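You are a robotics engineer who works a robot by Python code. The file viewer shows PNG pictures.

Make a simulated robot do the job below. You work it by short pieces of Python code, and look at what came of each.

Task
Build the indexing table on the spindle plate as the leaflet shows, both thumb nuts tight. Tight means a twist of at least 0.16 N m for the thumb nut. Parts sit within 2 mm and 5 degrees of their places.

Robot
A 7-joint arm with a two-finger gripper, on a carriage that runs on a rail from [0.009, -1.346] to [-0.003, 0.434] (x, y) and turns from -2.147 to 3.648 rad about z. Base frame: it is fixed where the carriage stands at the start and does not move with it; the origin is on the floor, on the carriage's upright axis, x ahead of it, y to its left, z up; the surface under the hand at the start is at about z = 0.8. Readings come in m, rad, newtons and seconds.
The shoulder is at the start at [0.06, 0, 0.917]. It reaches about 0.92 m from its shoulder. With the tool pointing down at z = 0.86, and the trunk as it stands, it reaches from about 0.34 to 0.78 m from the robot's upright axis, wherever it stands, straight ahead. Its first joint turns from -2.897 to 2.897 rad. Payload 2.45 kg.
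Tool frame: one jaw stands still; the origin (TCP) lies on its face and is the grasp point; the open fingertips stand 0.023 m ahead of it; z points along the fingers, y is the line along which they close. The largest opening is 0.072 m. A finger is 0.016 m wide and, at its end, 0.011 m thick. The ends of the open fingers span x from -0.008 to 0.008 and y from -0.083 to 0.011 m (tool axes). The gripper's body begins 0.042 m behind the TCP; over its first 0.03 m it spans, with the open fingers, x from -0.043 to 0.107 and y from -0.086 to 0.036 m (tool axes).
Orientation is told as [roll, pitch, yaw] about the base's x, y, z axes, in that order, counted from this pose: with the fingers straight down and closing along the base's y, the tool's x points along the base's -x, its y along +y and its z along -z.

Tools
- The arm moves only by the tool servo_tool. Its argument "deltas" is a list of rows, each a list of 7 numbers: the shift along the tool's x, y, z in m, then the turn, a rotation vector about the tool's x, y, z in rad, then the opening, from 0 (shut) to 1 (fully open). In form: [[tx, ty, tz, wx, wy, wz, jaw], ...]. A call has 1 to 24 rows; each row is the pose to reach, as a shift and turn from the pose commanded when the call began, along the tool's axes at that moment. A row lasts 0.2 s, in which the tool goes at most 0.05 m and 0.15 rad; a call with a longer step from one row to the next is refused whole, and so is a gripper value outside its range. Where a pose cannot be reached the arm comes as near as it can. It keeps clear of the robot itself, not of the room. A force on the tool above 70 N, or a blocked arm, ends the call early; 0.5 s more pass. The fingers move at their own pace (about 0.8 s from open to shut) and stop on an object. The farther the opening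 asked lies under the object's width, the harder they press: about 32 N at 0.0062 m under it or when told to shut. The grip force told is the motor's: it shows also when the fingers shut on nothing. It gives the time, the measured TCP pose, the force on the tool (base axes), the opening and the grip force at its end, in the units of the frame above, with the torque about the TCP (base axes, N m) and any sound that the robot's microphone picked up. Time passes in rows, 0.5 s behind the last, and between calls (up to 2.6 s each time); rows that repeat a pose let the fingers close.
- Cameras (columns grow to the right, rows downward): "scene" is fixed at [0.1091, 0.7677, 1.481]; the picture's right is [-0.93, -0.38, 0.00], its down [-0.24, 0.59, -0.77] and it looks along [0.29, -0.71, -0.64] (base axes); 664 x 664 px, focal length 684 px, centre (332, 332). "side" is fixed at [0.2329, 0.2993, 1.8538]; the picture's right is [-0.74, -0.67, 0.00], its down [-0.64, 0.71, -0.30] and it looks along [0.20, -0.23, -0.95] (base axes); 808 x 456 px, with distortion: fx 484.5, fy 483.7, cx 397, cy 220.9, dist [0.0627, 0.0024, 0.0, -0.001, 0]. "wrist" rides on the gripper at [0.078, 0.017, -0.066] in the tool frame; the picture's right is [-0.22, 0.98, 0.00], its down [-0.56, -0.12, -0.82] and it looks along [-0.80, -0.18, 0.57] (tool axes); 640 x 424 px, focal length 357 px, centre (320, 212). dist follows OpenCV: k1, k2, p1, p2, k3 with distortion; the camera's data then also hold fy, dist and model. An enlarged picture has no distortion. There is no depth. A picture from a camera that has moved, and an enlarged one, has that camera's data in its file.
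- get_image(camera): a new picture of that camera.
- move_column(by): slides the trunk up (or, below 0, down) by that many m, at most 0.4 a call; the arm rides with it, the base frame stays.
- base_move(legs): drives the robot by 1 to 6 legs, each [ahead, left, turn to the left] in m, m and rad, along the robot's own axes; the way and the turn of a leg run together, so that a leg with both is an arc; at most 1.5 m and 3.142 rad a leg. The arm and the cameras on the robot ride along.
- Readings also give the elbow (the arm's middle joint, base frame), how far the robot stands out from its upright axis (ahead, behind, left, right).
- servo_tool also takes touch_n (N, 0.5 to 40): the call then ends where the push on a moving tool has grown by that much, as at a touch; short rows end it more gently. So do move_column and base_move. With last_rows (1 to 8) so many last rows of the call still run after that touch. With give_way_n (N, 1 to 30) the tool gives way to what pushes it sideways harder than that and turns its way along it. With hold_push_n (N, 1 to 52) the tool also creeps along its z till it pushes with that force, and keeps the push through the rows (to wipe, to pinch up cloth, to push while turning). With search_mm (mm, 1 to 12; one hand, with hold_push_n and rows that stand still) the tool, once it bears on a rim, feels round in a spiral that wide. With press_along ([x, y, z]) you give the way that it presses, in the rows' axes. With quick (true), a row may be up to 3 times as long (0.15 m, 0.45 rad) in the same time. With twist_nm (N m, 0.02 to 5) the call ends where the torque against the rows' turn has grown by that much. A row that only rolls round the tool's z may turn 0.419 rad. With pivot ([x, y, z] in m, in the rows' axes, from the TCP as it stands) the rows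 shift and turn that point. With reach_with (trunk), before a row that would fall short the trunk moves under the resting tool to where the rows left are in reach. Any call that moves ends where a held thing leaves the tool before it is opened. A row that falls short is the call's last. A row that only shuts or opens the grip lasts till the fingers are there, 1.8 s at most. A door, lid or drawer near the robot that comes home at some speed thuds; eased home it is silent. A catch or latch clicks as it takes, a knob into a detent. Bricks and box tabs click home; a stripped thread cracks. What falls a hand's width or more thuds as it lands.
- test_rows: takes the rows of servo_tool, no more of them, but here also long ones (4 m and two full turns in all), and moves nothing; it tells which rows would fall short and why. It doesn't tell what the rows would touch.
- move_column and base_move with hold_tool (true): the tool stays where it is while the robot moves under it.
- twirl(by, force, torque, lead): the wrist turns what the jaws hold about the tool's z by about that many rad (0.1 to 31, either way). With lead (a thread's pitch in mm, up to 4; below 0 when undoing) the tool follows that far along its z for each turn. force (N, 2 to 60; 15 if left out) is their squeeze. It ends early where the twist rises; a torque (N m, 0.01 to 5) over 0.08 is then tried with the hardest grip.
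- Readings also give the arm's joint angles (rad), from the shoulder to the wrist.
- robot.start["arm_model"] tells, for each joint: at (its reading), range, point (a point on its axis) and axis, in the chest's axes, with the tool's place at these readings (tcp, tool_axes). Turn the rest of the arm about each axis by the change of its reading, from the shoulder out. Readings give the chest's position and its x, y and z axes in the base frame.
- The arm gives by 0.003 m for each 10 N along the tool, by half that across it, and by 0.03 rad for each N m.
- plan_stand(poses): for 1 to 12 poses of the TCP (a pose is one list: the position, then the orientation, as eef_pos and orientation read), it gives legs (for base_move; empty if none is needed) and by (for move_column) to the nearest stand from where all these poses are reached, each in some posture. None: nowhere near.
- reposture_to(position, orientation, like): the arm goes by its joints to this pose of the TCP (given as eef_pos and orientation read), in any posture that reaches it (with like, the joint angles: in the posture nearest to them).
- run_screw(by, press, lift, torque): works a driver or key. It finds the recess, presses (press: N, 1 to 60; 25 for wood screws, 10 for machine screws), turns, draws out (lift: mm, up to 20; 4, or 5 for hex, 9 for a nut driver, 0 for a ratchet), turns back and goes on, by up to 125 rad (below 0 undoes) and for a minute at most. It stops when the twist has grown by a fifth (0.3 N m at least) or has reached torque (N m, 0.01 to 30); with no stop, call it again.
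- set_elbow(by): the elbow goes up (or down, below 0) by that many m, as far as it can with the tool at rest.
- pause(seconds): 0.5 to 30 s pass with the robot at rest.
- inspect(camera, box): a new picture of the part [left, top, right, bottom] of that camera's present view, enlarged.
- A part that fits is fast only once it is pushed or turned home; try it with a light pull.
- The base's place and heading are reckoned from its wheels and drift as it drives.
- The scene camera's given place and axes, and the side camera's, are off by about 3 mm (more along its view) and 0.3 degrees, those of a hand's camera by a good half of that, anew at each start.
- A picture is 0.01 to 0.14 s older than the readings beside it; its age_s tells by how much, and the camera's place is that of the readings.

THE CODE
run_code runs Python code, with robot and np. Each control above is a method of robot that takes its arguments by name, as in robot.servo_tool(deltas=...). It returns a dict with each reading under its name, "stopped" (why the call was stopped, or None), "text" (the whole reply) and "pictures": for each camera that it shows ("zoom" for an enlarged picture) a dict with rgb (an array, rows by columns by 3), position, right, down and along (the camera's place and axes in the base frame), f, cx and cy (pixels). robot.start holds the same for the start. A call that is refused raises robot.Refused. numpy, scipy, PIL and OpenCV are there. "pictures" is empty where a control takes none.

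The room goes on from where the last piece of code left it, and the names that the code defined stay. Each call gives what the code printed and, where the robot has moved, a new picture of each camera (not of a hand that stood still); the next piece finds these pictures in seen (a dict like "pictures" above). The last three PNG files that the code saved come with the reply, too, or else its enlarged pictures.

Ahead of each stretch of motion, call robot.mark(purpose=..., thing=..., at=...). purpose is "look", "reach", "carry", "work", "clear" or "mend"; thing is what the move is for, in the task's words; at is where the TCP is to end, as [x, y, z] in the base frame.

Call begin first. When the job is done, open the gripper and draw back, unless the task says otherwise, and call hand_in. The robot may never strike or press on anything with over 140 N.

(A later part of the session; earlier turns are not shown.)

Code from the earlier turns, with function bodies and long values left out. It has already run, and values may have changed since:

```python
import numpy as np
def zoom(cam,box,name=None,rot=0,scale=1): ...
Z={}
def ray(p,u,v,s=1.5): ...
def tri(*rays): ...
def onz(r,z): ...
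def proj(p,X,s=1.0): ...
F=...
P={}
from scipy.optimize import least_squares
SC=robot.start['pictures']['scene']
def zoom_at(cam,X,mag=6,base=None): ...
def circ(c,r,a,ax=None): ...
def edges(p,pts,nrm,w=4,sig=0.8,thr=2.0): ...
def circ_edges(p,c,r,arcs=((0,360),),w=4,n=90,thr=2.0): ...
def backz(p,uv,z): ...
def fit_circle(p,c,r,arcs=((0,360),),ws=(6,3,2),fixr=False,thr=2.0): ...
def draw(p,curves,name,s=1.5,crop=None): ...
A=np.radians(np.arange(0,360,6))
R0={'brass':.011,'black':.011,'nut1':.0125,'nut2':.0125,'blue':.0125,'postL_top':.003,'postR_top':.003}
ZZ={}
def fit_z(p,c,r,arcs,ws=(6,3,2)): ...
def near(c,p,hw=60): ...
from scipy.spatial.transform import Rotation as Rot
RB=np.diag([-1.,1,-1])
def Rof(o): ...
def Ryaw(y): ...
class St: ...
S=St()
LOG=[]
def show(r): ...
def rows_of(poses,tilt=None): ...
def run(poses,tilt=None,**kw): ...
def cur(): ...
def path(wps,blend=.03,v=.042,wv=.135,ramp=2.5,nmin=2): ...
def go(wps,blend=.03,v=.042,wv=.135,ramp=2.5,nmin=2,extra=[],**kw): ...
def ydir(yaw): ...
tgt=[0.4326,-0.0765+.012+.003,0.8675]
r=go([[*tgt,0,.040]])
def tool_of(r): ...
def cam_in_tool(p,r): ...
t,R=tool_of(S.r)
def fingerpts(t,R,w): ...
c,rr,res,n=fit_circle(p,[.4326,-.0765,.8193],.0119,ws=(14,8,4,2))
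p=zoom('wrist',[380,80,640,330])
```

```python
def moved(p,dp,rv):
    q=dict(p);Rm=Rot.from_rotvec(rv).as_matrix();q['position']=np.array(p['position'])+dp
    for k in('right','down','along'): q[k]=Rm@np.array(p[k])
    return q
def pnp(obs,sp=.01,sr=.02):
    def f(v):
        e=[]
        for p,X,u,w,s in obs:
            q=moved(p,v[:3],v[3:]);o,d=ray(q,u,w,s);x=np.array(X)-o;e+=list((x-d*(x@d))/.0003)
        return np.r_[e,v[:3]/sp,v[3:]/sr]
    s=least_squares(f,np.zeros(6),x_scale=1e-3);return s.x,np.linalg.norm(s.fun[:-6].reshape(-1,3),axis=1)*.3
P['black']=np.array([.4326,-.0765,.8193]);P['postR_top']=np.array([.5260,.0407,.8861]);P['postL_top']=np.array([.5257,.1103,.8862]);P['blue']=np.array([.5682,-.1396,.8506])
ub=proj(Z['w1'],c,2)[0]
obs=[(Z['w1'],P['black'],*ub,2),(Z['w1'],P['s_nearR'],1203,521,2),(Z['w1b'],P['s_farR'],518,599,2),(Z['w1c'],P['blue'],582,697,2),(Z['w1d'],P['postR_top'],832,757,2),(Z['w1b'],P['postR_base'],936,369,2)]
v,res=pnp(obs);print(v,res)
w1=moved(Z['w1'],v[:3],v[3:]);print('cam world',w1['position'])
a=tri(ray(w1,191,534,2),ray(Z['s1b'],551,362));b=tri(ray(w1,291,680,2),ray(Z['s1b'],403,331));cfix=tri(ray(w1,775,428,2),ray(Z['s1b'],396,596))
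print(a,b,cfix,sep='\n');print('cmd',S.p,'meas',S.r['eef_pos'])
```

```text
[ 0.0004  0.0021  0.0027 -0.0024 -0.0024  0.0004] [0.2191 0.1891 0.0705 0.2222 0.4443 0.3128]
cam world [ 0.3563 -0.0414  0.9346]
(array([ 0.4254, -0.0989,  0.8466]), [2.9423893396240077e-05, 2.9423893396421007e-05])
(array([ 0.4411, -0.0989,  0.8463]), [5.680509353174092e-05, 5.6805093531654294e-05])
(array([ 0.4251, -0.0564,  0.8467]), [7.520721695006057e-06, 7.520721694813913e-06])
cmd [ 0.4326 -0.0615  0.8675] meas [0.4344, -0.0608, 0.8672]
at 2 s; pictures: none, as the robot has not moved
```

```python
OFF=np.array([.0006,.0044,.0020])
def tcp_for(c,zt,rad,yaw,off=None):
    # command pose that puts a round part of radius rad (world centre c) against the fixed jaw, fingertips at world height zt
    return np.array([c[0],c[1],zt+.023])+rad*ydir(yaw)-(OFF if off is None else off)
def grip(w,n=2): return [[*S.p,S.yaw,w]]*n
g=tcp_for(P['black'],.8115,.012+.001,0);print(g)
robot.mark(purpose='reach',thing='black spacer',at=list(g))
r=go([[g[0],g[1],g[2]+.018,0,.038],[*g,0,.036]],blend=.01,v=.02,ramp=1.5,extra=[[*g,0,.016]]*2)
if r['stopped'] is None and .019<r['gripper_width']<.026:
    h=tcp_for(P['postR_top'],.8861+.007+.0075,.012,0);print(h)
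    robot.mark(purpose='carry',thing='black spacer',at=[h[0],h[1],.846])
    r=go([[g[0],g[1],.90,0,.016],[h[0]-.02,h[1]-.025,h[2]+.018,0,.016],[*h,0,.016]],blend=.04,v=.035)
```

```text
[ 0.432  -0.0679  0.8325]
rows 6
t 4.7 stop None | pos [0.4325, -0.0658, 0.8331] ori [0.002, 0.0, 0.001] F [-1.5, 1.3, -0.7] M [-0.01, 0.0, 0.02] w 0.0226 g 31.5
   cmd [ 0.432  -0.0679  0.8325] 0 meas-cmd mm [0.5 2.1 0.6] q [0.148, 0.382, -0.037, 2.25, -0.119, 0.593, -0.361]
[0.5254 0.0483 0.9216]
rows 9
t 6.9 stop None | pos [0.5246, 0.0505, 0.9219] ori [0.002, 0.0, 0.001] F [0.1, -0.4, 0.1] M [0.03, -0.01, 0.01] w 0.0226 g 31.4
   cmd [0.5254 0.0483 0.9216] 0.0 meas-cmd mm [-0.8  2.2  0.3] q [-0.093, 0.394, 0.017, 1.854, -0.286, 1.047, -0.169]
at 7 s; pictures: scene, wrist, side
```

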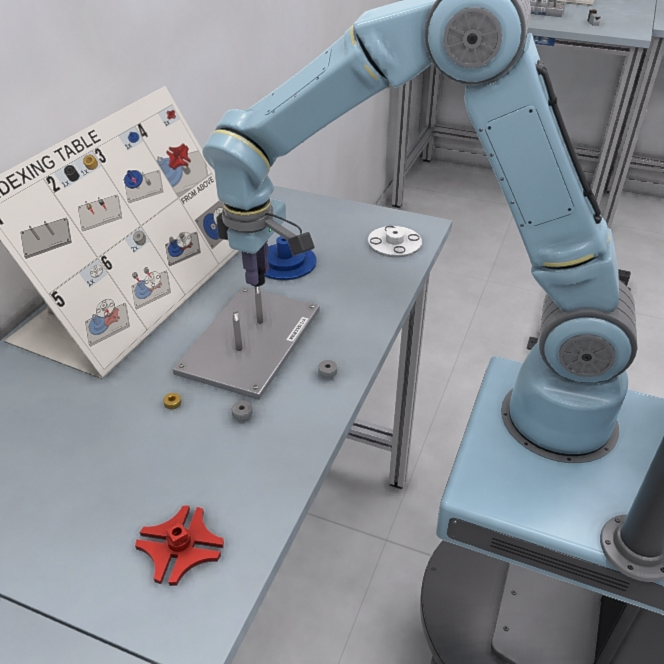

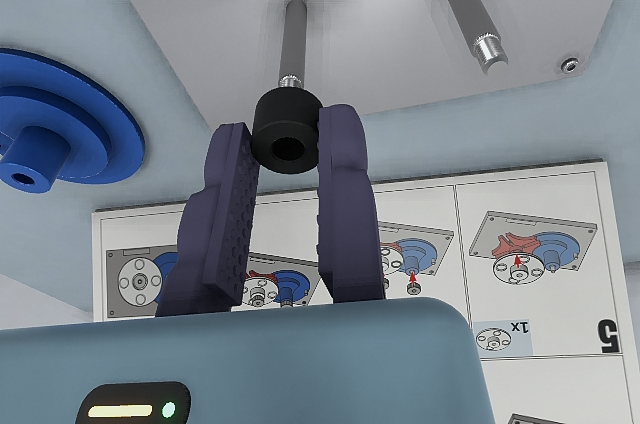

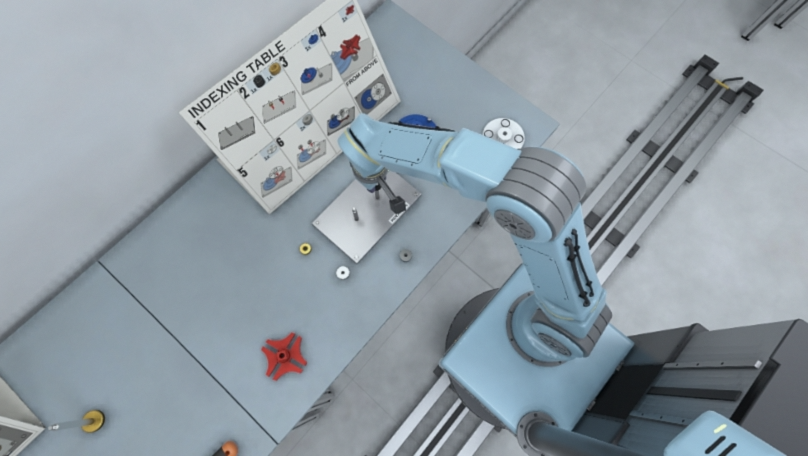

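```python
Z['w2']=zoom('wrist',[205,60,375,180],'a.png',0,2)
Z['w2b']=zoom('wrist',[440,0,600,106],'b.png',0,2)
Z['s2']=zoom('scene',[228,248,288,308],'c.png',0,1.5)
W2=seen['wrist']
```

```text
at 7 s; pictures: a.png, b.png, c.png
```

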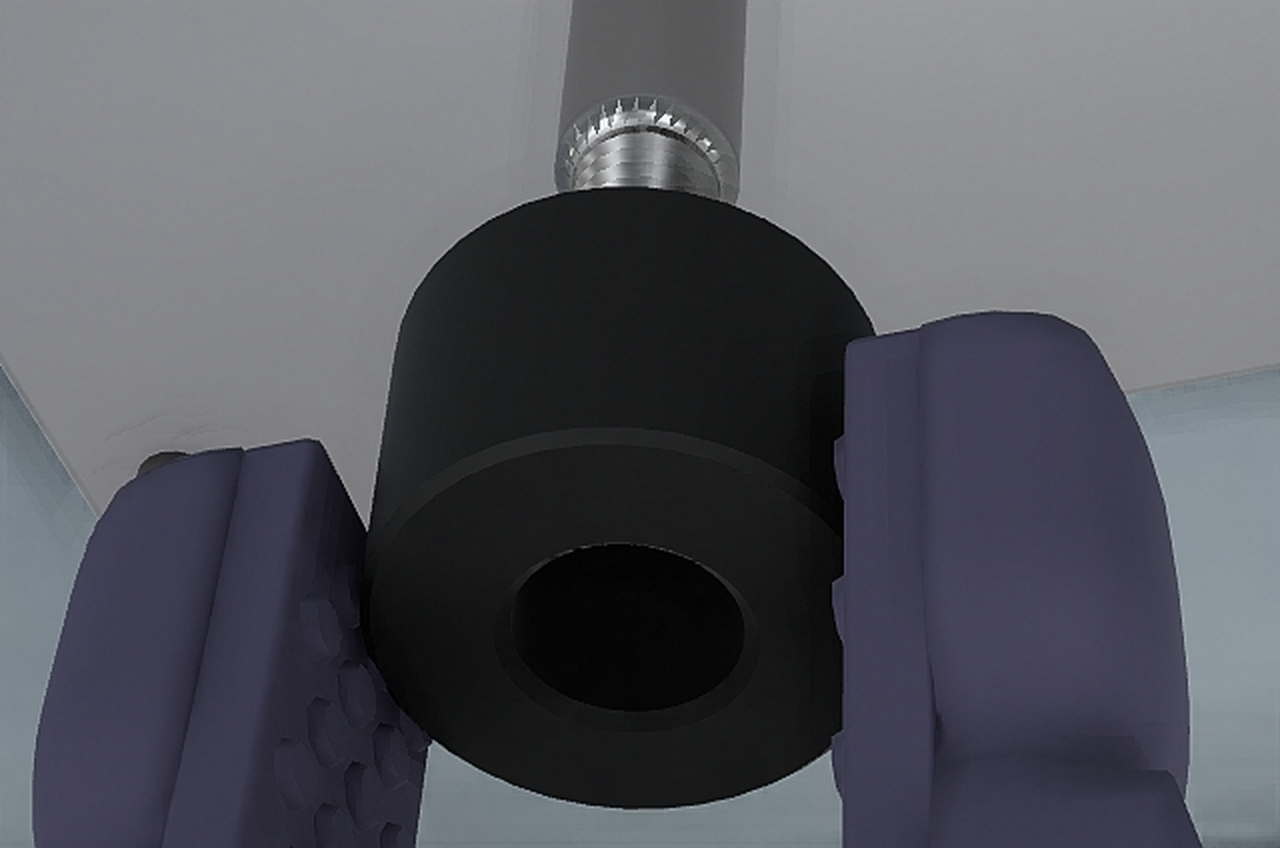

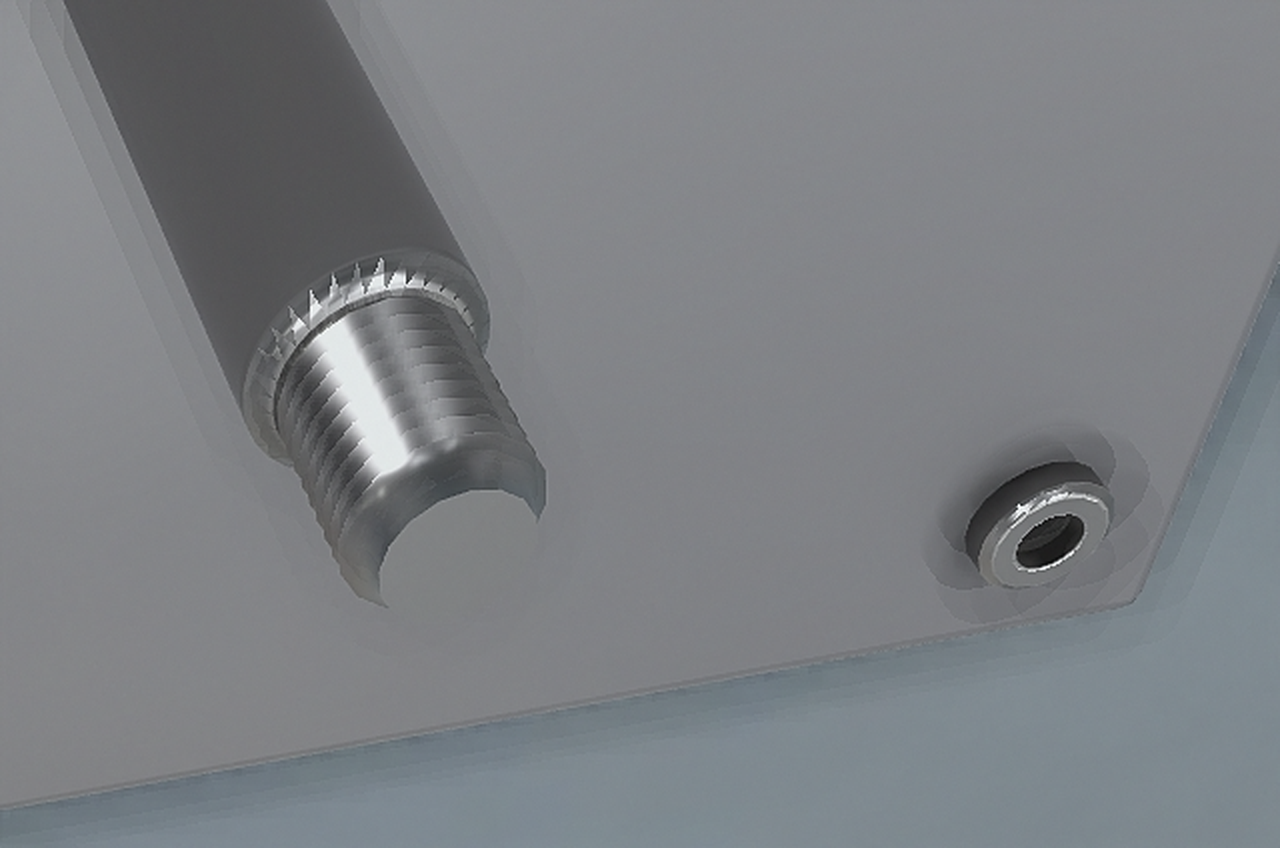

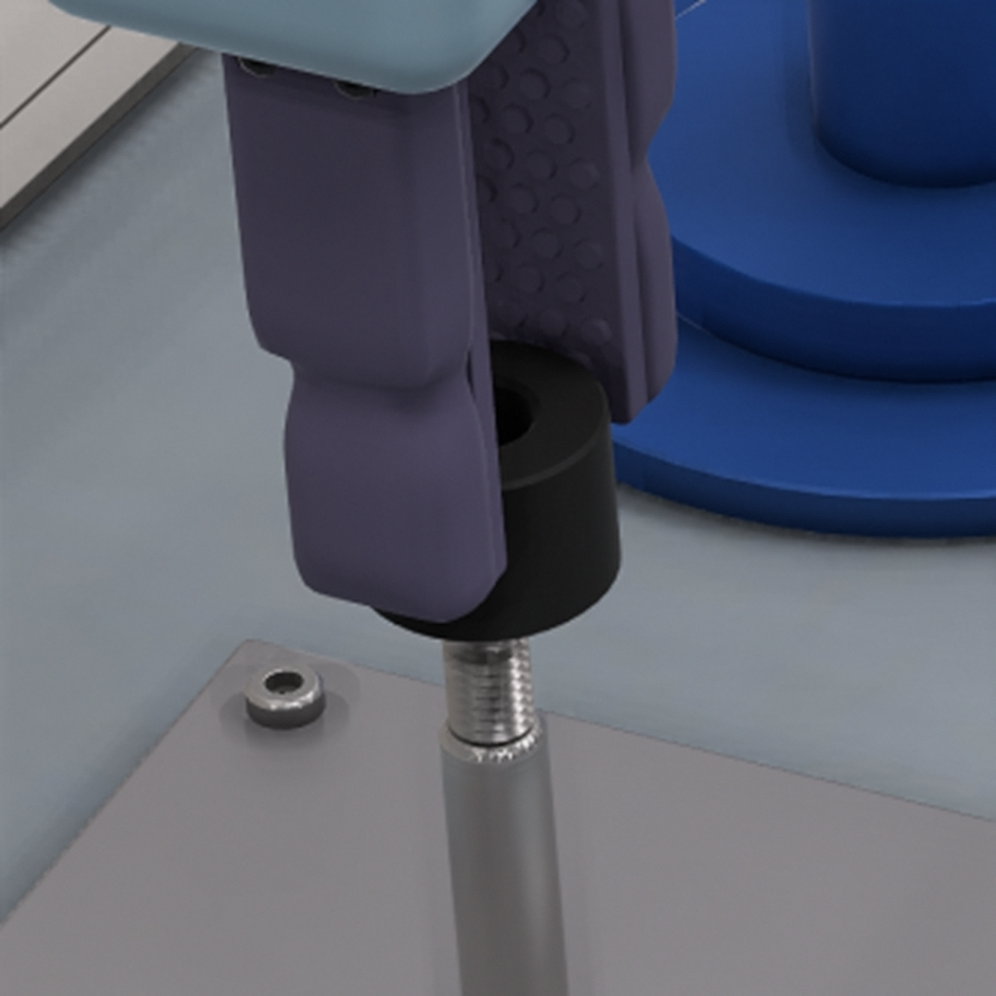

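```python
def fit_multi(views,c,ws=(10,6,3,2),fixz=False):
    # views: (picture, dz, radius, arcs); all circles share one vertical axis through c
    c=np.array(c,float)
    for w in ws:
        E=[circ_edges(p,c+[0,0,dz],r,arcs,w,n=120,thr=.8) for p,dz,r,arcs in views]
        def f(v):
            z=c[2] if fixz else v[2]
            return np.concatenate([np.hypot(*(backz(p,e,z+dz)[:,:2]-v[:2]).T)-r for (p,dz,r,arcs),e in zip(views,E) if len(e)])
        s=least_squares(f,c[:2] if fixz else c,loss='soft_l1',f_scale=1e-4,x_scale=1e-3);c[:len(s.x)]=s.x
    return c,float(np.median(abs(s.fun))),[len(e) for e in E]
PL=P['postL_top'];PR=P['postR_top']
pb=zoom('wrist',[0,130,106,200]);
q=moved(pb,v[:3],v[3:]);cb,rb,res,n=fit_circle(q,P['blue'],.0139,ws=(14,8,4,2),fixr=True);print(cb,res)
obs=[(Z['w2b'],PL,461,558,2),(Z['w2b'],P['s_farL'],1049,543,2),(pb,P['blue'],*proj(q,cb)[0],1),(Z['w2'],[PR[0],PR[1],.8705],647,178,2)]
v2,res=pnp(obs,sp=.005,sr=.004);print(v2,res)
w2=moved(Z['w2'],v2[:3],v2[3:]);print('cam',w2['position'],'-> tcp world-cmd',w2['position']-[-.0769,.0157,.0651]-S.p)
c0=onz(ray(w2,628,634,2),.9085);print(c0)
c,res,n=fit_multi([(w2,0,.0116,((-50,50),)),(w2,-.0152,.0119,((130,220),)),(Z['s2'],0,.0117,((200,290),)),(Z['s2'],-.0152,.0119,((125,200),))],c0);print(c,res,n,'offset mm',(c-PR)*1000)
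draw(w2,[circ(c,.0117,A),circ(c-[0,0,.0152],.0119,A),circ([PR[0],PR[1],.8705],.005,A)],'a.png',2)
draw(Z['s2'],[circ(c,.0117,A),circ(c-[0,0,.0152],.0119,A),circ([PR[0],PR[1],.8705],.005,A)],'b.png',1.5)
```

```text
[ 0.5705 -0.1406  0.8506] 3.647267871918422e-05
[-0.002   0.0028  0.002  -0.0021 -0.0046 -0.0006] [0.3775 0.2118 0.3115 0.8137]
cam [0.4465 0.0696 0.9891] -> tcp world-cmd [-0.002   0.0056  0.0024]
[0.5237 0.0422 0.9085]
[0.5234 0.0426 0.9088] 0.00010485579732291694 [18, 7, 11, 9] offset mm [-2.5535  1.9035 22.7115]
at 7 s; pictures: a.png, b.png
```

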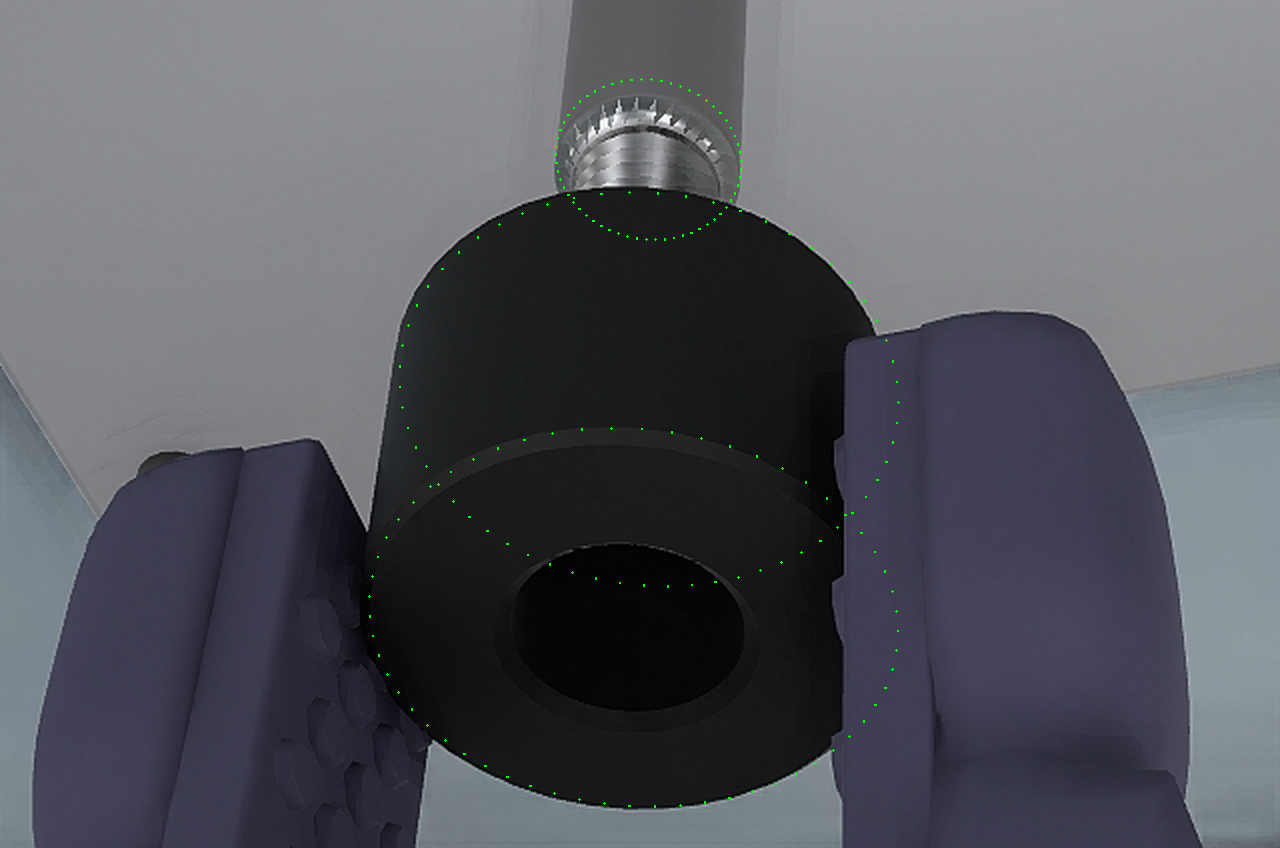

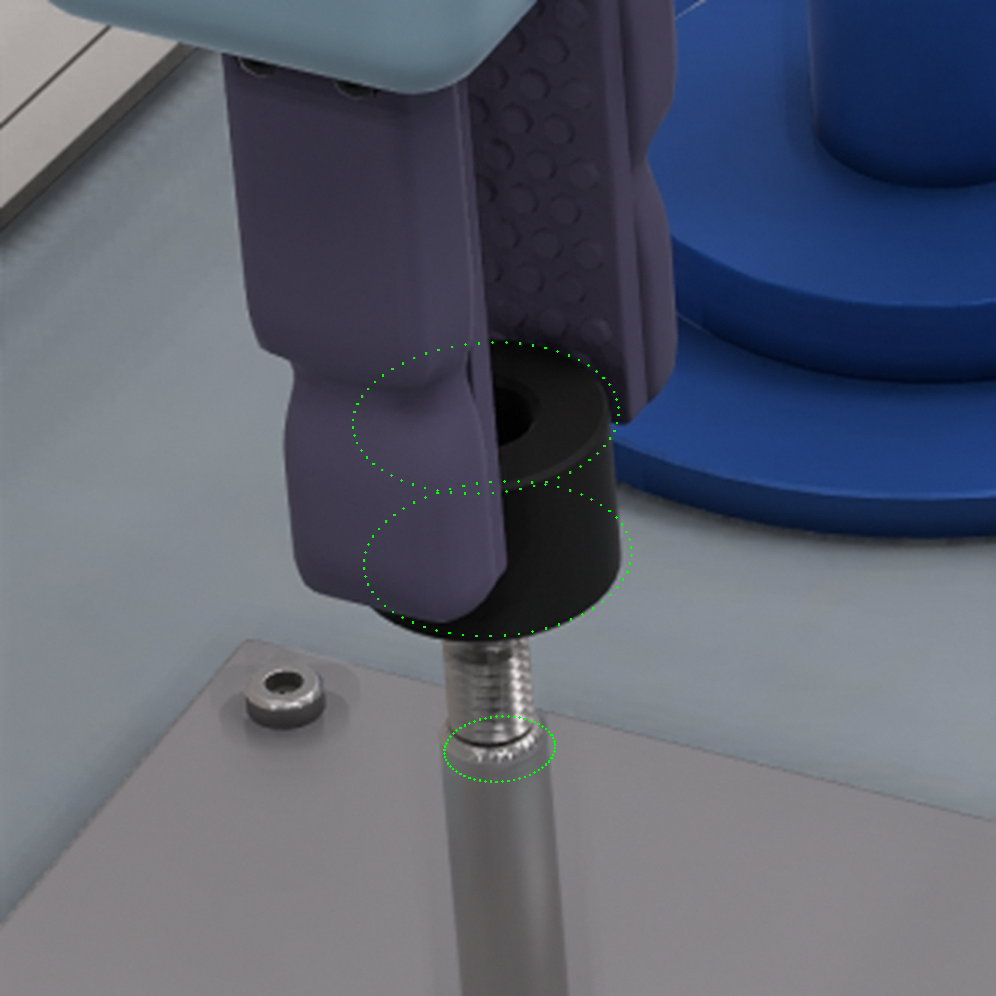

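```python
OBS=[]  # (camera key, point key, picture, u, v) in picture pixels
def add(ck,pk,p,u,v,s): OBS.append((ck,pk,p,u/s,v/s))
ckey=lambda a:{'sc':'scene','sd':'side','wr':'w0'}[a[:2]]
for k,l in F.items():
    if k in R0 or k.endswith('base'): 
        for a,u,w in l:
            if a.startswith('wr') or k.endswith('base'): add(ckey(a),k,Z[a],u,w,1.5)
    else:
        for a,u,w in l: add(ckey(a),k,Z[a],u,w,1.5)
for k,r_ in R0.items():
    for cam in('scene','side'):
        p=ZZ[k,cam];c_,rr,res,n=fit_circle(p,P[k],{'brass':.0118,'black':.0118,'blue':.0139,'nut1':.0134,'nut2':.0134}.get(k,.003),ws=(4,3,2) if r_>.005 else (3,2,2));add(cam,k,p,*proj(p,c_)[0],1)
add('w1','black',Z['w1'],*ub,2);add('w1','s_nearR',Z['w1'],1203,521,2);add('w1','s_farR',Z['w1b'],518,599,2);add('w1','blue',Z['w1c'],582,697,2);add('w1','postR_top',Z['w1d'],832,757,2);add('w1','postR_base',Z['w1b'],936,369,2)
add('w1','postR_sh',Z['w1d'],682,424,2);add('scene','postR_sh',Z['s2'],495,732,1.5)
add('w2','postL_top',Z['w2b'],461,558,2);add('w2','s_farL',Z['w2b'],1049,543,2);add('w2','blue',pb,*proj(q,cb)[0],1);add('w2','postR_sh',Z['w2'],647,176,2);add('w2','postL_sh',Z['w2b'],367,357,2)
def BA(OBS,P0,quiet=False):
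    cams=sorted({o[0] for o in OBS});pts=sorted({o[1] for o in OBS})
    x0=np.r_[np.zeros(6*len(cams)),np.concatenate([P0[k] for k in pts])]
    def un(x): return {c:x[6*i:6*i+6] for i,c in enumerate(cams)},{k:x[6*len(cams)+3*i:][:3] for i,k in enumerate(pts)}
    RY=[ray(p,u,w,1) for ck,pk,p,u,w in OBS]
    def f(x):
        Cm,X=un(x);e=[];RM={c:Rot.from_rotvec(Cm[c][3:]).as_matrix() for c in cams}
        for (ck,pk,p,u,w),(o,d) in zip(OBS,RY):
            d=RM[ck]@d;y=X[pk]-o-Cm[ck][:3];e+=list((y-d*(y@d))/.00012)
        for c in cams: e+=list(Cm[c][:3]/(.003 if c in('scene','side') else .004))+list(Cm[c][3:]/.004)
        for a in('postL','postR'):
            e+=list((X[a+'_top']-X[a+'_base'])[:2]/.0001)+list((X[a+'_top']-X[a+'_sh'])[:2]/.00005)
        for grp in(['postL_top','postR_top'],['postL_sh','postR_sh'],['postL_base','postR_base'],['s_farL','s_farR','s_nearL','s_nearR'],['nut1','nut2'],['red_c1','red_c2','red_c3','red_c4'],['w_ring_a','w_ring_b']):
            e+=[(X[a][2]-X[grp[0]][2])/.00005 for a in grp[1:]]
        e+=list((X['black']-[.4326,-.0765,.8193])/.00005)
        return np.array(e)
    s=least_squares(f,x0,x_scale=1e-3,loss='soft_l1');Cm,X=un(s.x)
    rs=np.linalg.norm(s.fun[:3*len(OBS)].reshape(-1,3),axis=1)*.12
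    print('median res',np.median(rs),[(o[0],o[1],round(r_,2)) for o,r_ in zip(OBS,rs) if r_>.25])
    return Cm,X
P['postR_sh']=PR-[0,0,.014];P['postL_sh']=PL-[0,0,.014]
CM,X=BA(OBS,P)
for k in CM:print(k,CM[k])
for k in X:print(k,X[k])
def fx(p,k): return moved(p,CM[k][:3],CM[k][3:])
w1=fx(Z['w1'],'w1');s1=fx(Z['s1b'],'scene');print(w1['position'])
print(tri(ray(w1,191,534,2),ray(s1,551,362)),tri(ray(w1,291,680,2),ray(s1,403,331)),tri(ray(w1,775,428,2),ray(s1,396,596)),sep='\n')
w2=fx(Z['w2'],'w2');s2=fx(Z['s2'],'scene');PR=X['postR_top'];PL=X['postL_top'];print(w2['position'])
c0=tri(ray(w2,628,630,2),ray(s2,478,418))[0];print(c0)
c,res,n=fit_multi([(w2,0,.0116,((-50,50),)),(w2,-.0152,.0119,((130,220),)),(s2,0,.0117,((160,240),)),(s2,-.0152,.0119,((110,210),))],c0,ws=(6,4,2));print(c,res,n,'offset mm',(c-PR)*1000)
draw(w2,[circ(c,.0117,A),circ(c-[0,0,.0152],.0119,A),circ(X['postR_sh'],.005,A)],'a.png',2)
draw(s2,[circ(c,.0117,A),circ(c-[0,0,.0152],.0119,A),circ(X['postR_sh'],.005,A)],'b.png',1.5)
```

```text
median res 0.08578695819900967 []
scene [ 0.0001 -0.0003  0.0016  0.0006  0.002   0.0007]
side [ 0.0007 -0.0001 -0.0019 -0.0005 -0.0001  0.0001]
w0 [ 0.0005  0.0006  0.0018 -0.0017  0.0002 -0.001 ]
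w1 [ 0.0006  0.0016  0.0016 -0.0021 -0.0053  0.0011]
w2 [-0.0006  0.0025  0.0019 -0.0036  0.0003 -0.0004]
black [ 0.4326 -0.0765  0.8193]
blue [ 0.5685 -0.1396  0.8503]
brass [0.5638 0.2347 0.8119]
nut1 [0.4632 0.219  0.8188]
nut2 [0.3879 0.099  0.8189]
pin [ 0.5691 -0.1886  0.8196]
postL_base [0.5259 0.1099 0.8153]
postL_sh [0.5259 0.1099 0.8719]
postL_top [0.5259 0.1099 0.8859]
postR_base [0.5263 0.0403 0.8153]
postR_sh [0.5264 0.0402 0.8719]
postR_top [0.5264 0.0402 0.8859]
red [0.4343 0.4236 0.8302]
red_c1 [0.4493 0.377  0.8103]
red_c2 [0.3873 0.408  0.8103]
red_c3 [0.4273 0.4723 0.8103]
red_c4 [0.4829 0.4301 0.8103]
s_farL [0.5853 0.1747 0.8174]
s_farR [ 0.5864 -0.0238  0.8174]
s_nearL [0.4661 0.1737 0.8174]
s_nearR [ 0.4672 -0.0248  0.8174]
w_ring_a [ 0.3908 -0.2454  0.8117]
w_ring_b [ 0.3792 -0.2944  0.8117]
[ 0.3565 -0.0419  0.9335]
(array([ 0.4248, -0.0983,  0.8471]), [1.804159991823972e-05, 1.804159991822748e-05])
(array([ 0.4406, -0.0985,  0.8466]), [2.7796828556323916e-05, 2.779682855631434e-05])
(array([ 0.4248, -0.0566,  0.8468]), [8.08584559462433e-05, 8.085845594618404e-05])
[0.4479 0.0693 0.989 ]
[0.5245 0.0417 0.9079]
[0.5245 0.0417 0.9077] 3.421677450768032e-05 [3, 30, 16, 18] offset mm [-1.8815  1.4363 21.7247]
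at 7 s; pictures: a.png, b.png
```

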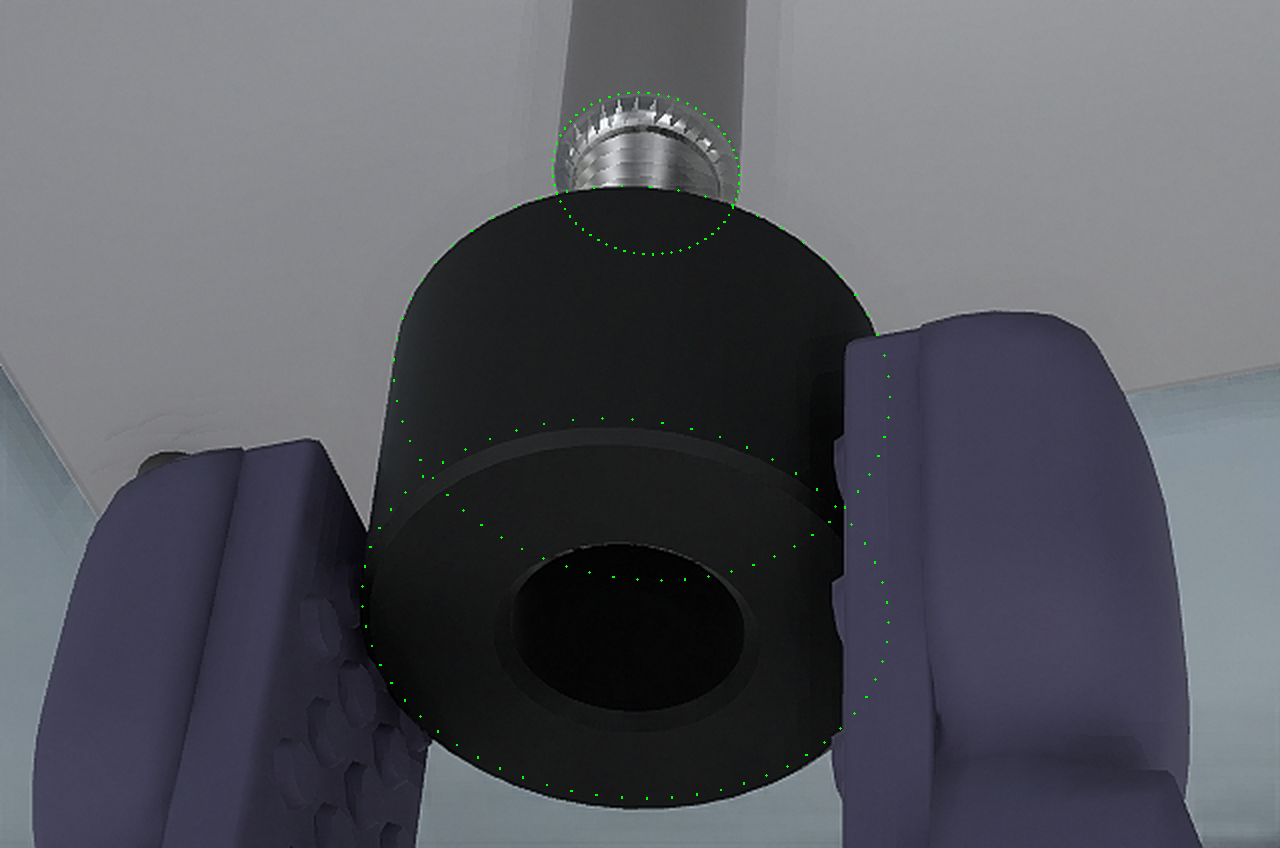

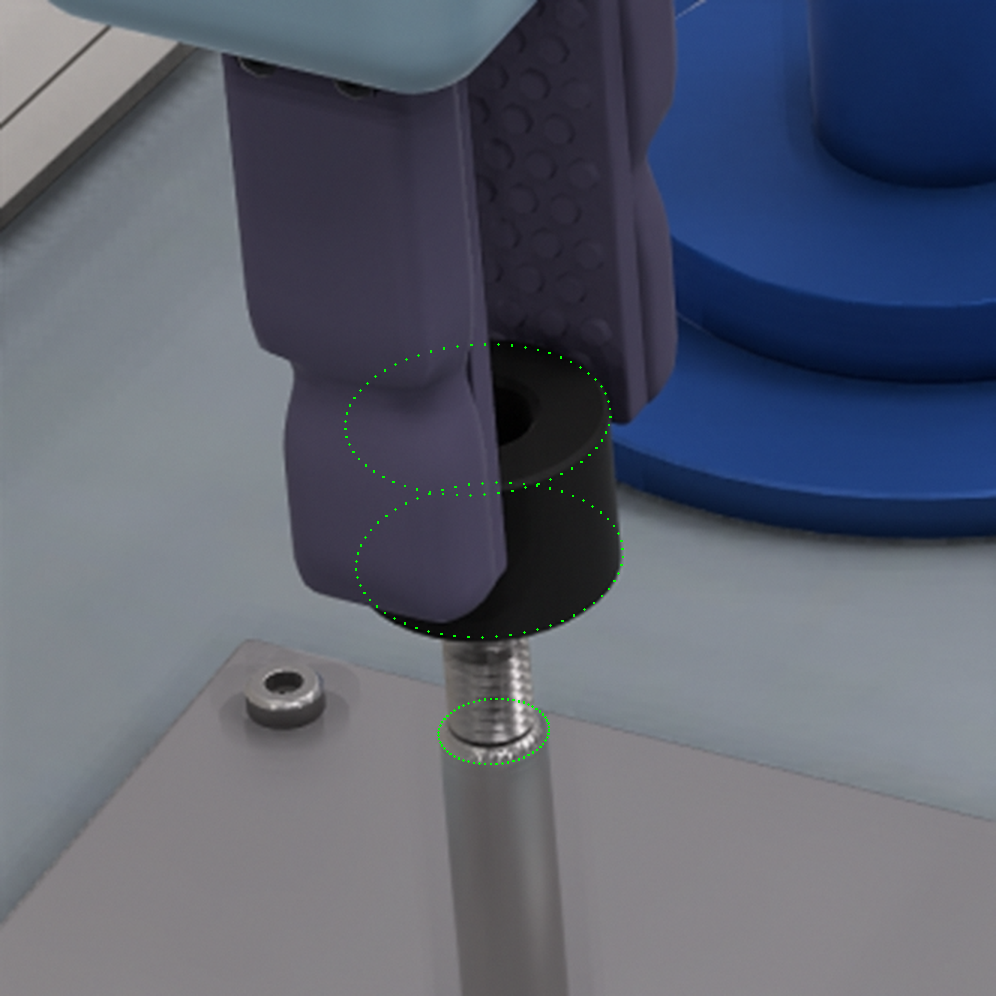

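```python
SCc=fx(SC,'scene')
x,y=S.p[0]+.0019,S.p[1]-.0014;z0=S.p[2]
def line(x,y,za,zb,yaw,w,step):
    n=max(1,int(np.ceil(abs(za-zb)/step)));return [[x,y,z,yaw,w] for z in np.linspace(za,zb,n+1)[1:]]
ps=[[x,y,z0-.002,0,.016]]+line(x,y,z0-.002,z0-.0735,0,.016,.005)+line(x,y,z0-.0735,z0-.0785,0,.016,.0025)
r=run(ps,touch_n=8);XR=np.array([x,y])
```

```text
t 8.8 stop stopped in row 7: the force on the tool changed by as much as was asked; the commanded pose now lies on the row's line, as far along as the tool got | pos [0.5281, 0.0472, 0.9008] ori [0.005, 0.003, 0.0] F [0.7, 2.4, -0.8] M [0.11, 0.01, 0.02] w 0.0226 g 30.8
   cmd [0.5281 0.0472 0.9008] 0.0 meas-cmd mm [0. 0. 0.] q [-0.087, 0.426, 0.017, 1.874, -0.264, 0.986, -0.157]
at 9 s; pictures: scene, wrist, side
```

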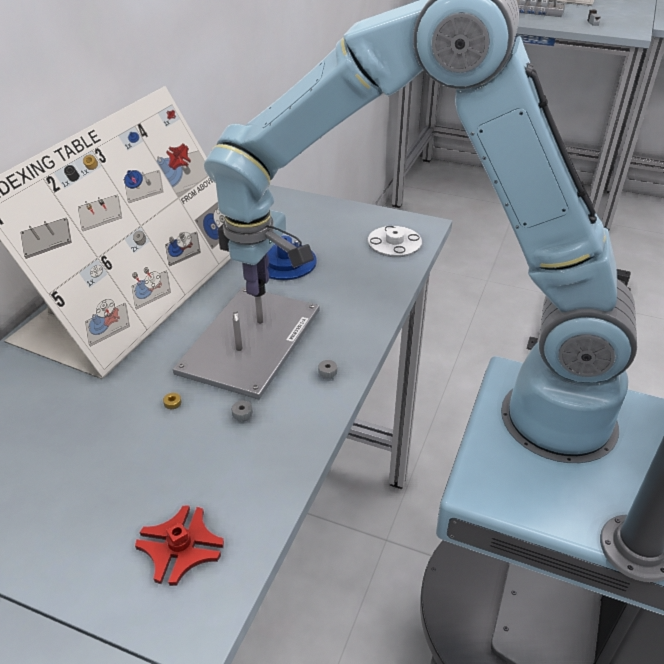

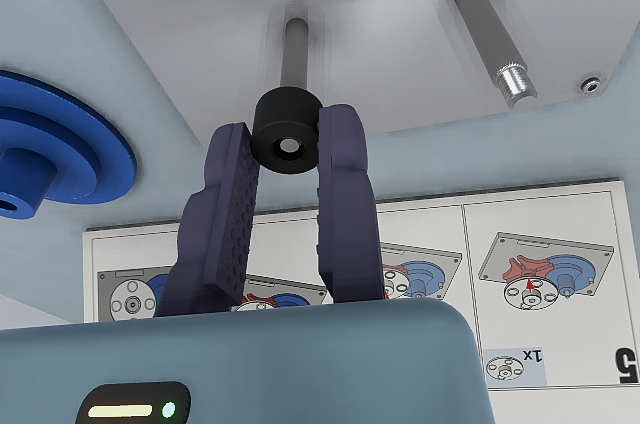

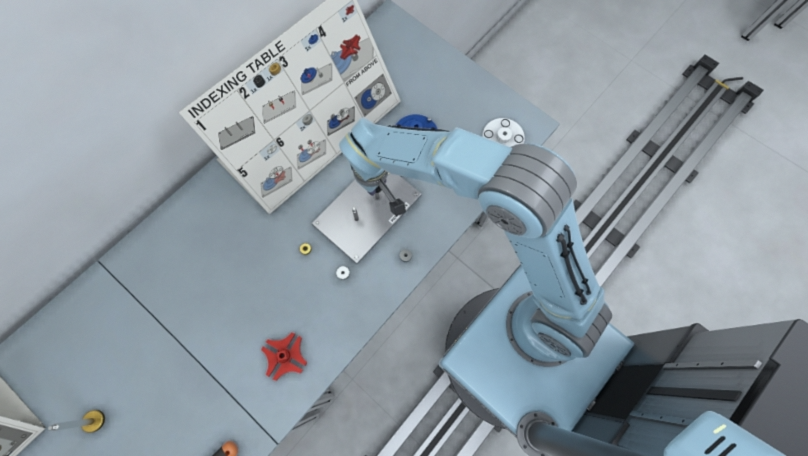

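```python
S.p=np.array([XR[0],XR[1],.9005]);S.R=Ryaw(0);S.yaw=0.
def run(poses,tilt=None,**kw):
    start=cur();r=robot.servo_tool(deltas=rows_of(poses,tilt),**kw); l=np.array(poses[-1],float)
    m=np.array(r['eef_pos'],float);my=S.yaw+((r['orientation'][2]-S.yaw+np.pi)%(2*np.pi)-np.pi)
    if r['stopped'] and "row's line" in r['stopped']:
        W=np.array([start]+list(poses),float);best=None
        for a,b in zip(W[:-1],W[1:]):
            sc=np.array([1,1,1,.03]);d=(b-a)[:4]*sc;t=np.clip(((np.r_[m,my]-a[:4])*sc)@d/max(d@d,1e-14),0,1);q=a+t*(b-a);e=np.linalg.norm((q[:4]-np.r_[m,my])*sc)
            if best is None or e<best[0]: best=(e,q)
        l=best[1]
    elif r['stopped']:
        l=np.r_[m,my,l[4]]
    elif 'hold_push_n' in kw:
        l[2]=m[2]
    S.p=l[:3].copy();S.yaw=float(l[3]);S.R=Ryaw(S.yaw) if tilt is None else Rof([tilt[0],tilt[1],S.yaw])
    S.w=float(l[4]);S.r=r;LOG.append((S.p.copy(),S.yaw,r));show(r);return r
zoom('wrist',[225,60,355,180],'a.png',0,2)
zoom('scene',[228,262,288,322],'b.png',0,1.5)
```

```text
at 9 s; pictures: a.png, b.png
```

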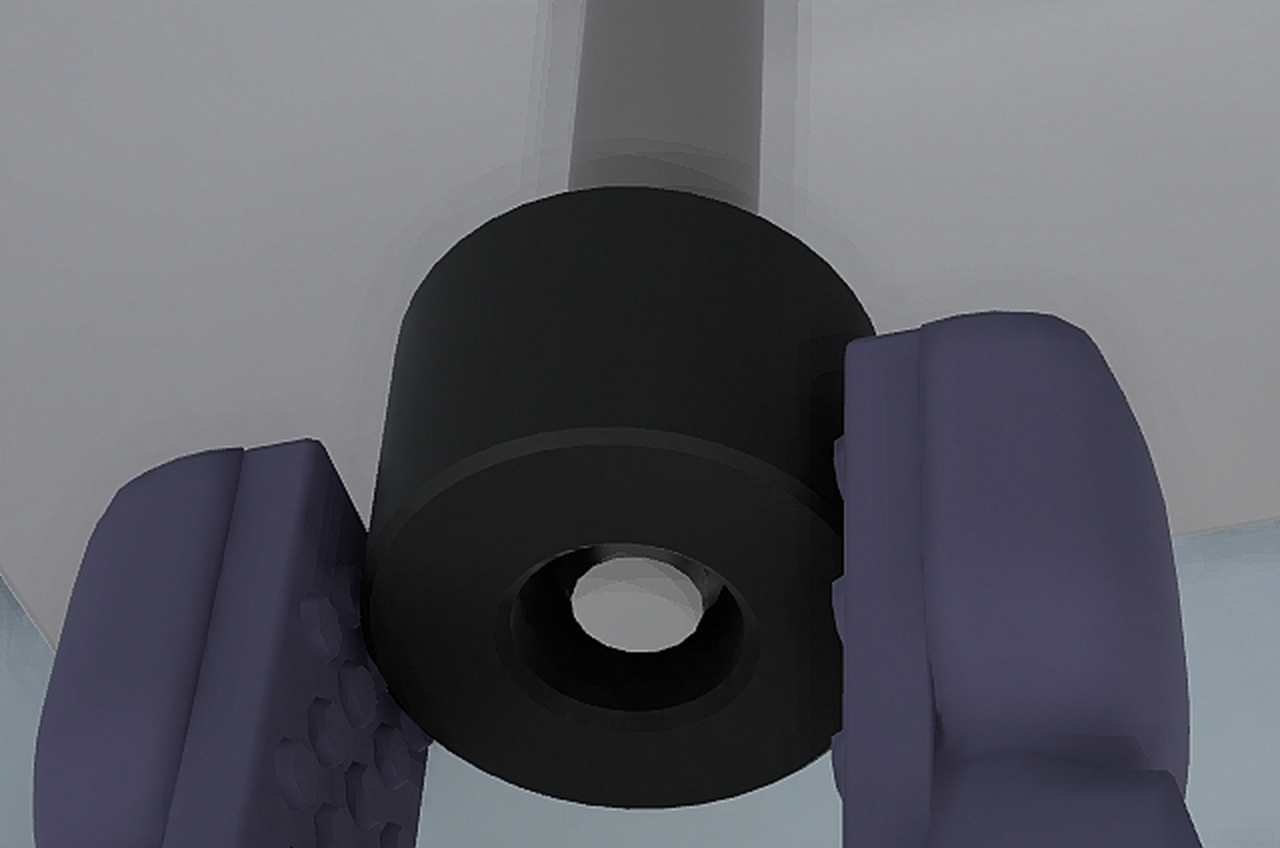

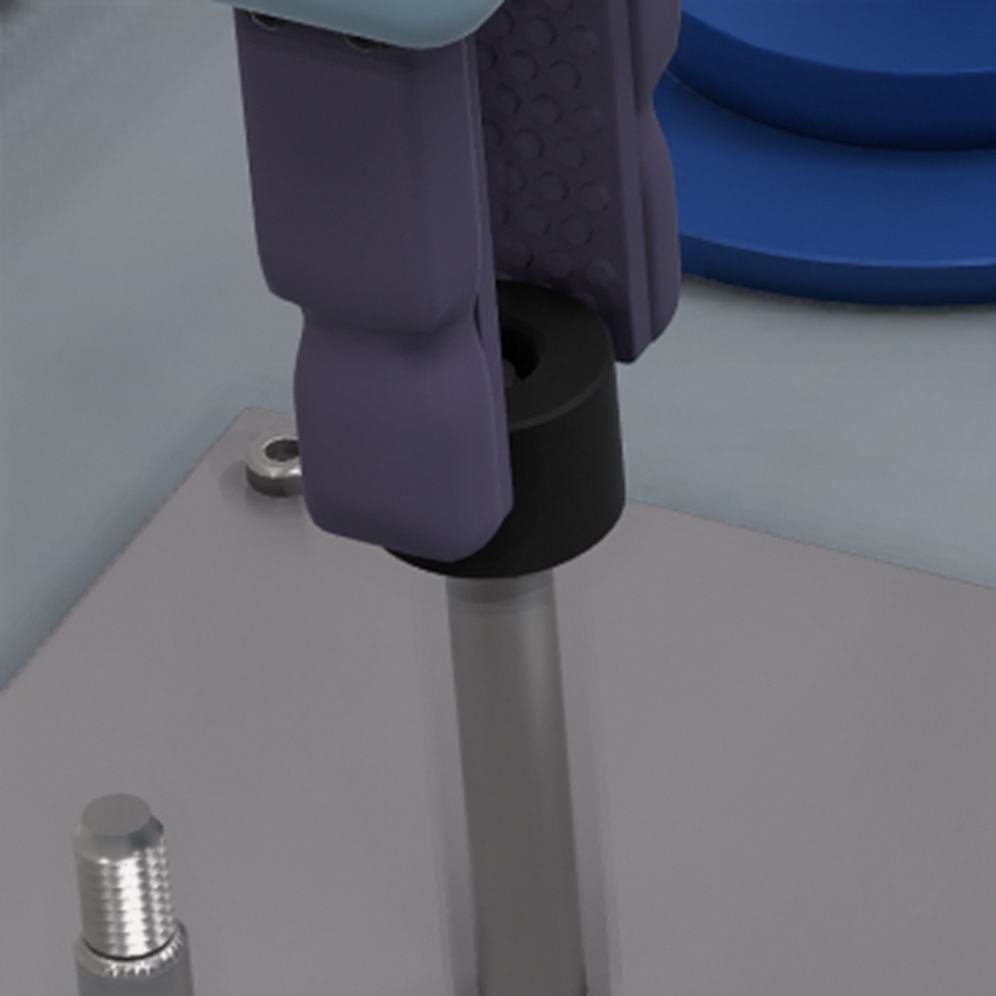

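```python
x,y=S.p[0],S.p[1]+.0007;z1=S.p[2]
ps=[[x,y,z1-.001,0,.016]]+line(x,y,z1-.001,.8475,0,.016,.005)+line(x,y,.8475,.8430,0,.016,.0025)
r=run(ps,touch_n=10);XR=np.array([x,y])
```

```text
t 12.0 stop None | pos [0.527, 0.0477, 0.8451] ori [0.005, 0.001, 0.0] F [0.5, 2.2, 0.3] M [0.1, 0.0, -0.02] w 0.0226 g 31.6
   cmd [0.5273 0.0476 0.843 ] 0.0 meas-cmd mm [-0.3  0.1  2.1] q [-0.087, 0.513, 0.017, 1.934, -0.216, 0.808, -0.103]
at 12 s; pictures: scene, wrist, side
```

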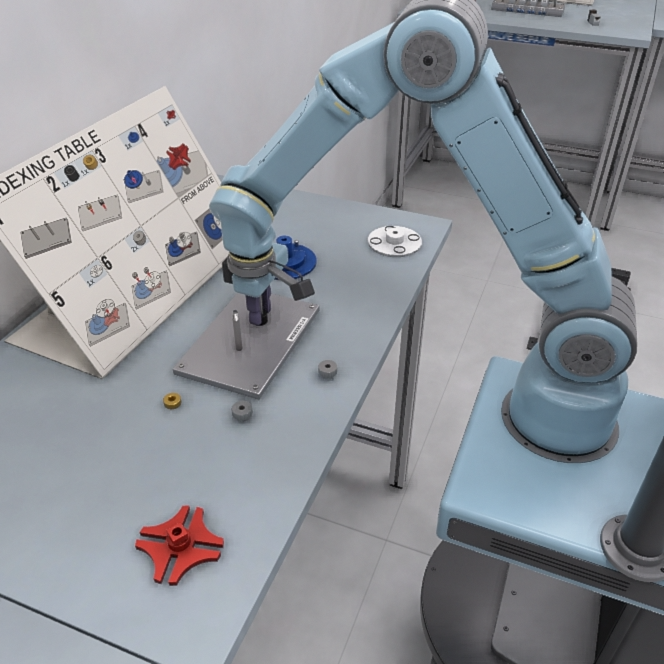

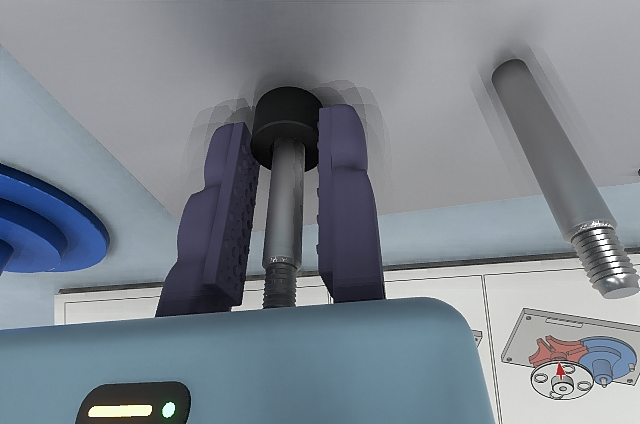

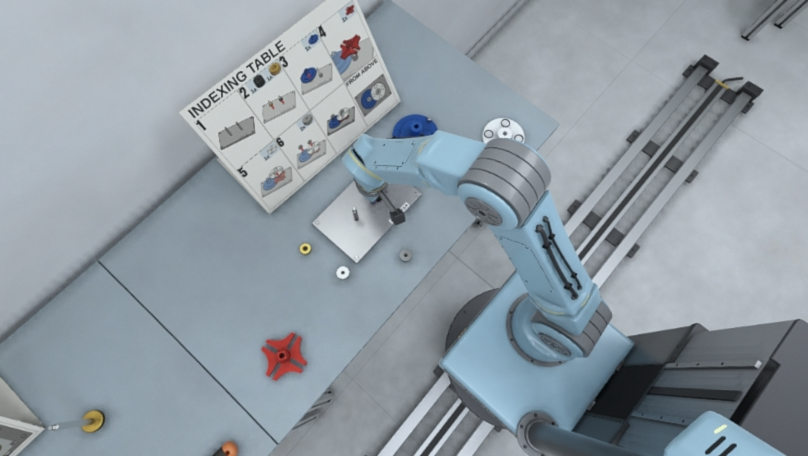

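```python
p=fx(zoom('scene',[228,285,288,345]),'scene')
z=fit_z(p,[PR[0],PR[1],.8158],.0119,((150,205),));print(z)
draw(p,[circ([PR[0],PR[1],.8153],.0119,A)],'a.png',1.5)
t,R=tool_of(S.r);print(seen['wrist']['position'],S.r['text'])
```

```text
(np.float64(0.8154522080830383), 2.8607654890321597e-05, 14)
[0.4499 0.0649 0.9099] time: 12.0
eef_pos: [0.527, 0.0477, 0.8451]
orientation: [0.005, 0.001, 0.0]
contact_force: [0.5, 2.2, 0.3]
moment: [0.1, 0.0, -0.02]
gripper_width: 0.0226
grip_force: 31.6
joint angles: [-0.087, 0.513, 0.017, 1.934, -0.216, 0.808, -0.103]
elbow: [0.2934, 0.0169, 1.2525]
joints allow a turn about the tool's z of: [5.236, -3.491]
trunk travel left (down, up): [-0.4, 0.19]
robot x, y, heading: [0.0025, -0.002, 0.005]
stands out: [0.583, 0.228, 0.645, 1.557]
chest position: [0.0001, 0.0012, 0.916]
chest axes: [[1.0, 0.0001, 0.0], [-0.0001, 1.0, -0.0001], [0.0, 0.0001, 1.0]]
at 12 s; pictures: a.png
```

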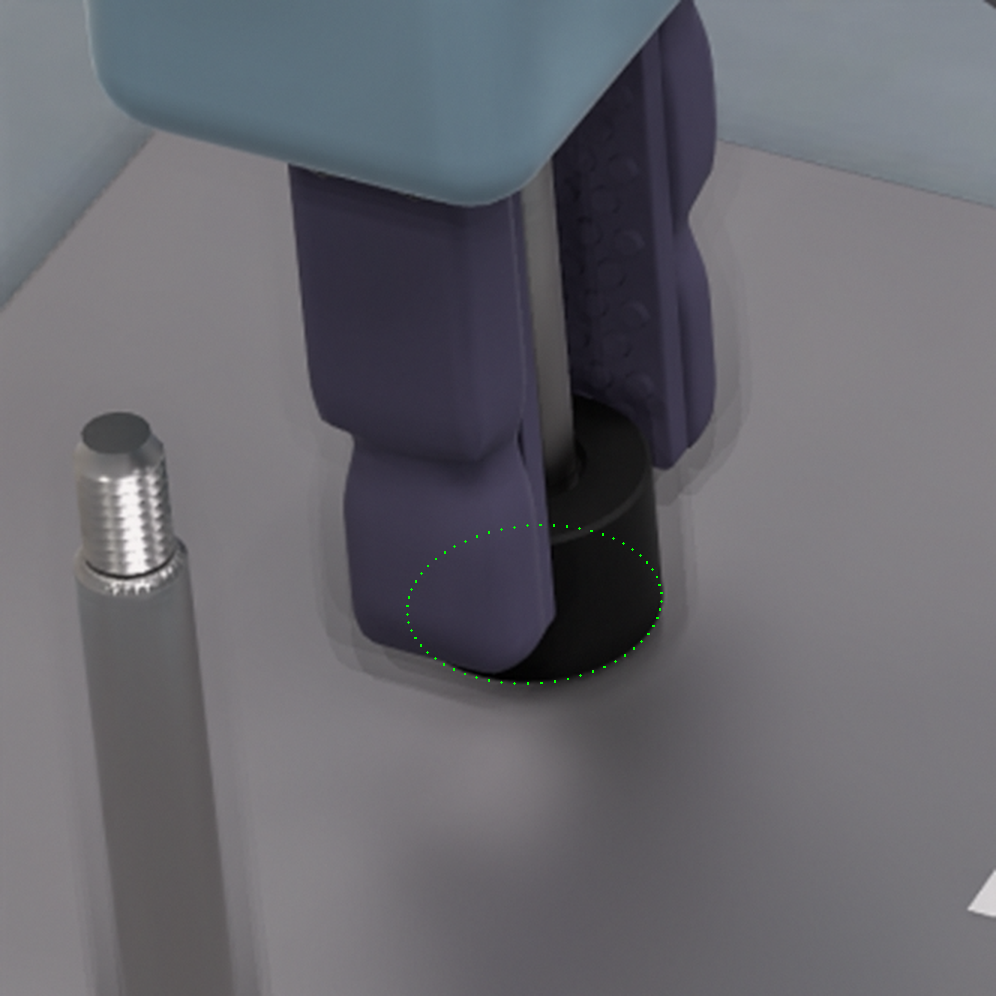

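```python
S.p[2]=.8443;OFF=np.array([-.0003,.004,.002]);ZT=.8018  # table height in the arm's frame
x,y,z=S.p
robot.mark(purpose='clear',thing='black spacer',at=[x,y,.92])
r=run([[x,y+.0005,z,0,.034],[x,y+.0015,z+.002,0,.034]]+[[x,y+.002,z+d,0,.036] for d in(.014,.04,.066)])
g=tcp_for(X['brass'],0,.012+.002,0);g[2]=ZT+.009+.016+.023;print(g)
robot.mark(purpose='reach',thing='brass spacer',at=[g[0],g[1],.828])
r=go([[x,y+.006,.935,0,.038],[g[0]-.005,g[1]-.02,.93,0,.038],[*g,0,.038]],blend=.035)
```

```text
t 13.7 stop None | pos [0.5278, 0.0503, 0.9086] ori [0.001, -0.001, -0.003] F [-0.1, -0.4, -0.5] M [-0.01, 0.01, -0.02] w 0.0357 g 0.1
   cmd [0.5273 0.0496 0.9103] 0.0 meas-cmd mm [ 0.5  0.7 -1.7] q [-0.094, 0.417, 0.014, 1.862, -0.274, 1.007, -0.155]
[0.5641 0.2447 0.8498]
rows 9
t 16.0 stop None | pos [0.5636, 0.2448, 0.8491] ori [0.0, -0.001, -0.003] F [0.1, 0.4, -0.1] M [-0.01, -0.01, 0.03] w 0.0375 g 0.0
   cmd [0.5641 0.2447 0.8498] 0.0 meas-cmd mm [-0.5  0.1 -0.7] q [-0.421, 0.684, 0.049, 1.58, -0.314, 1.025, 0.211]
at 16 s; pictures: scene, wrist, side
```

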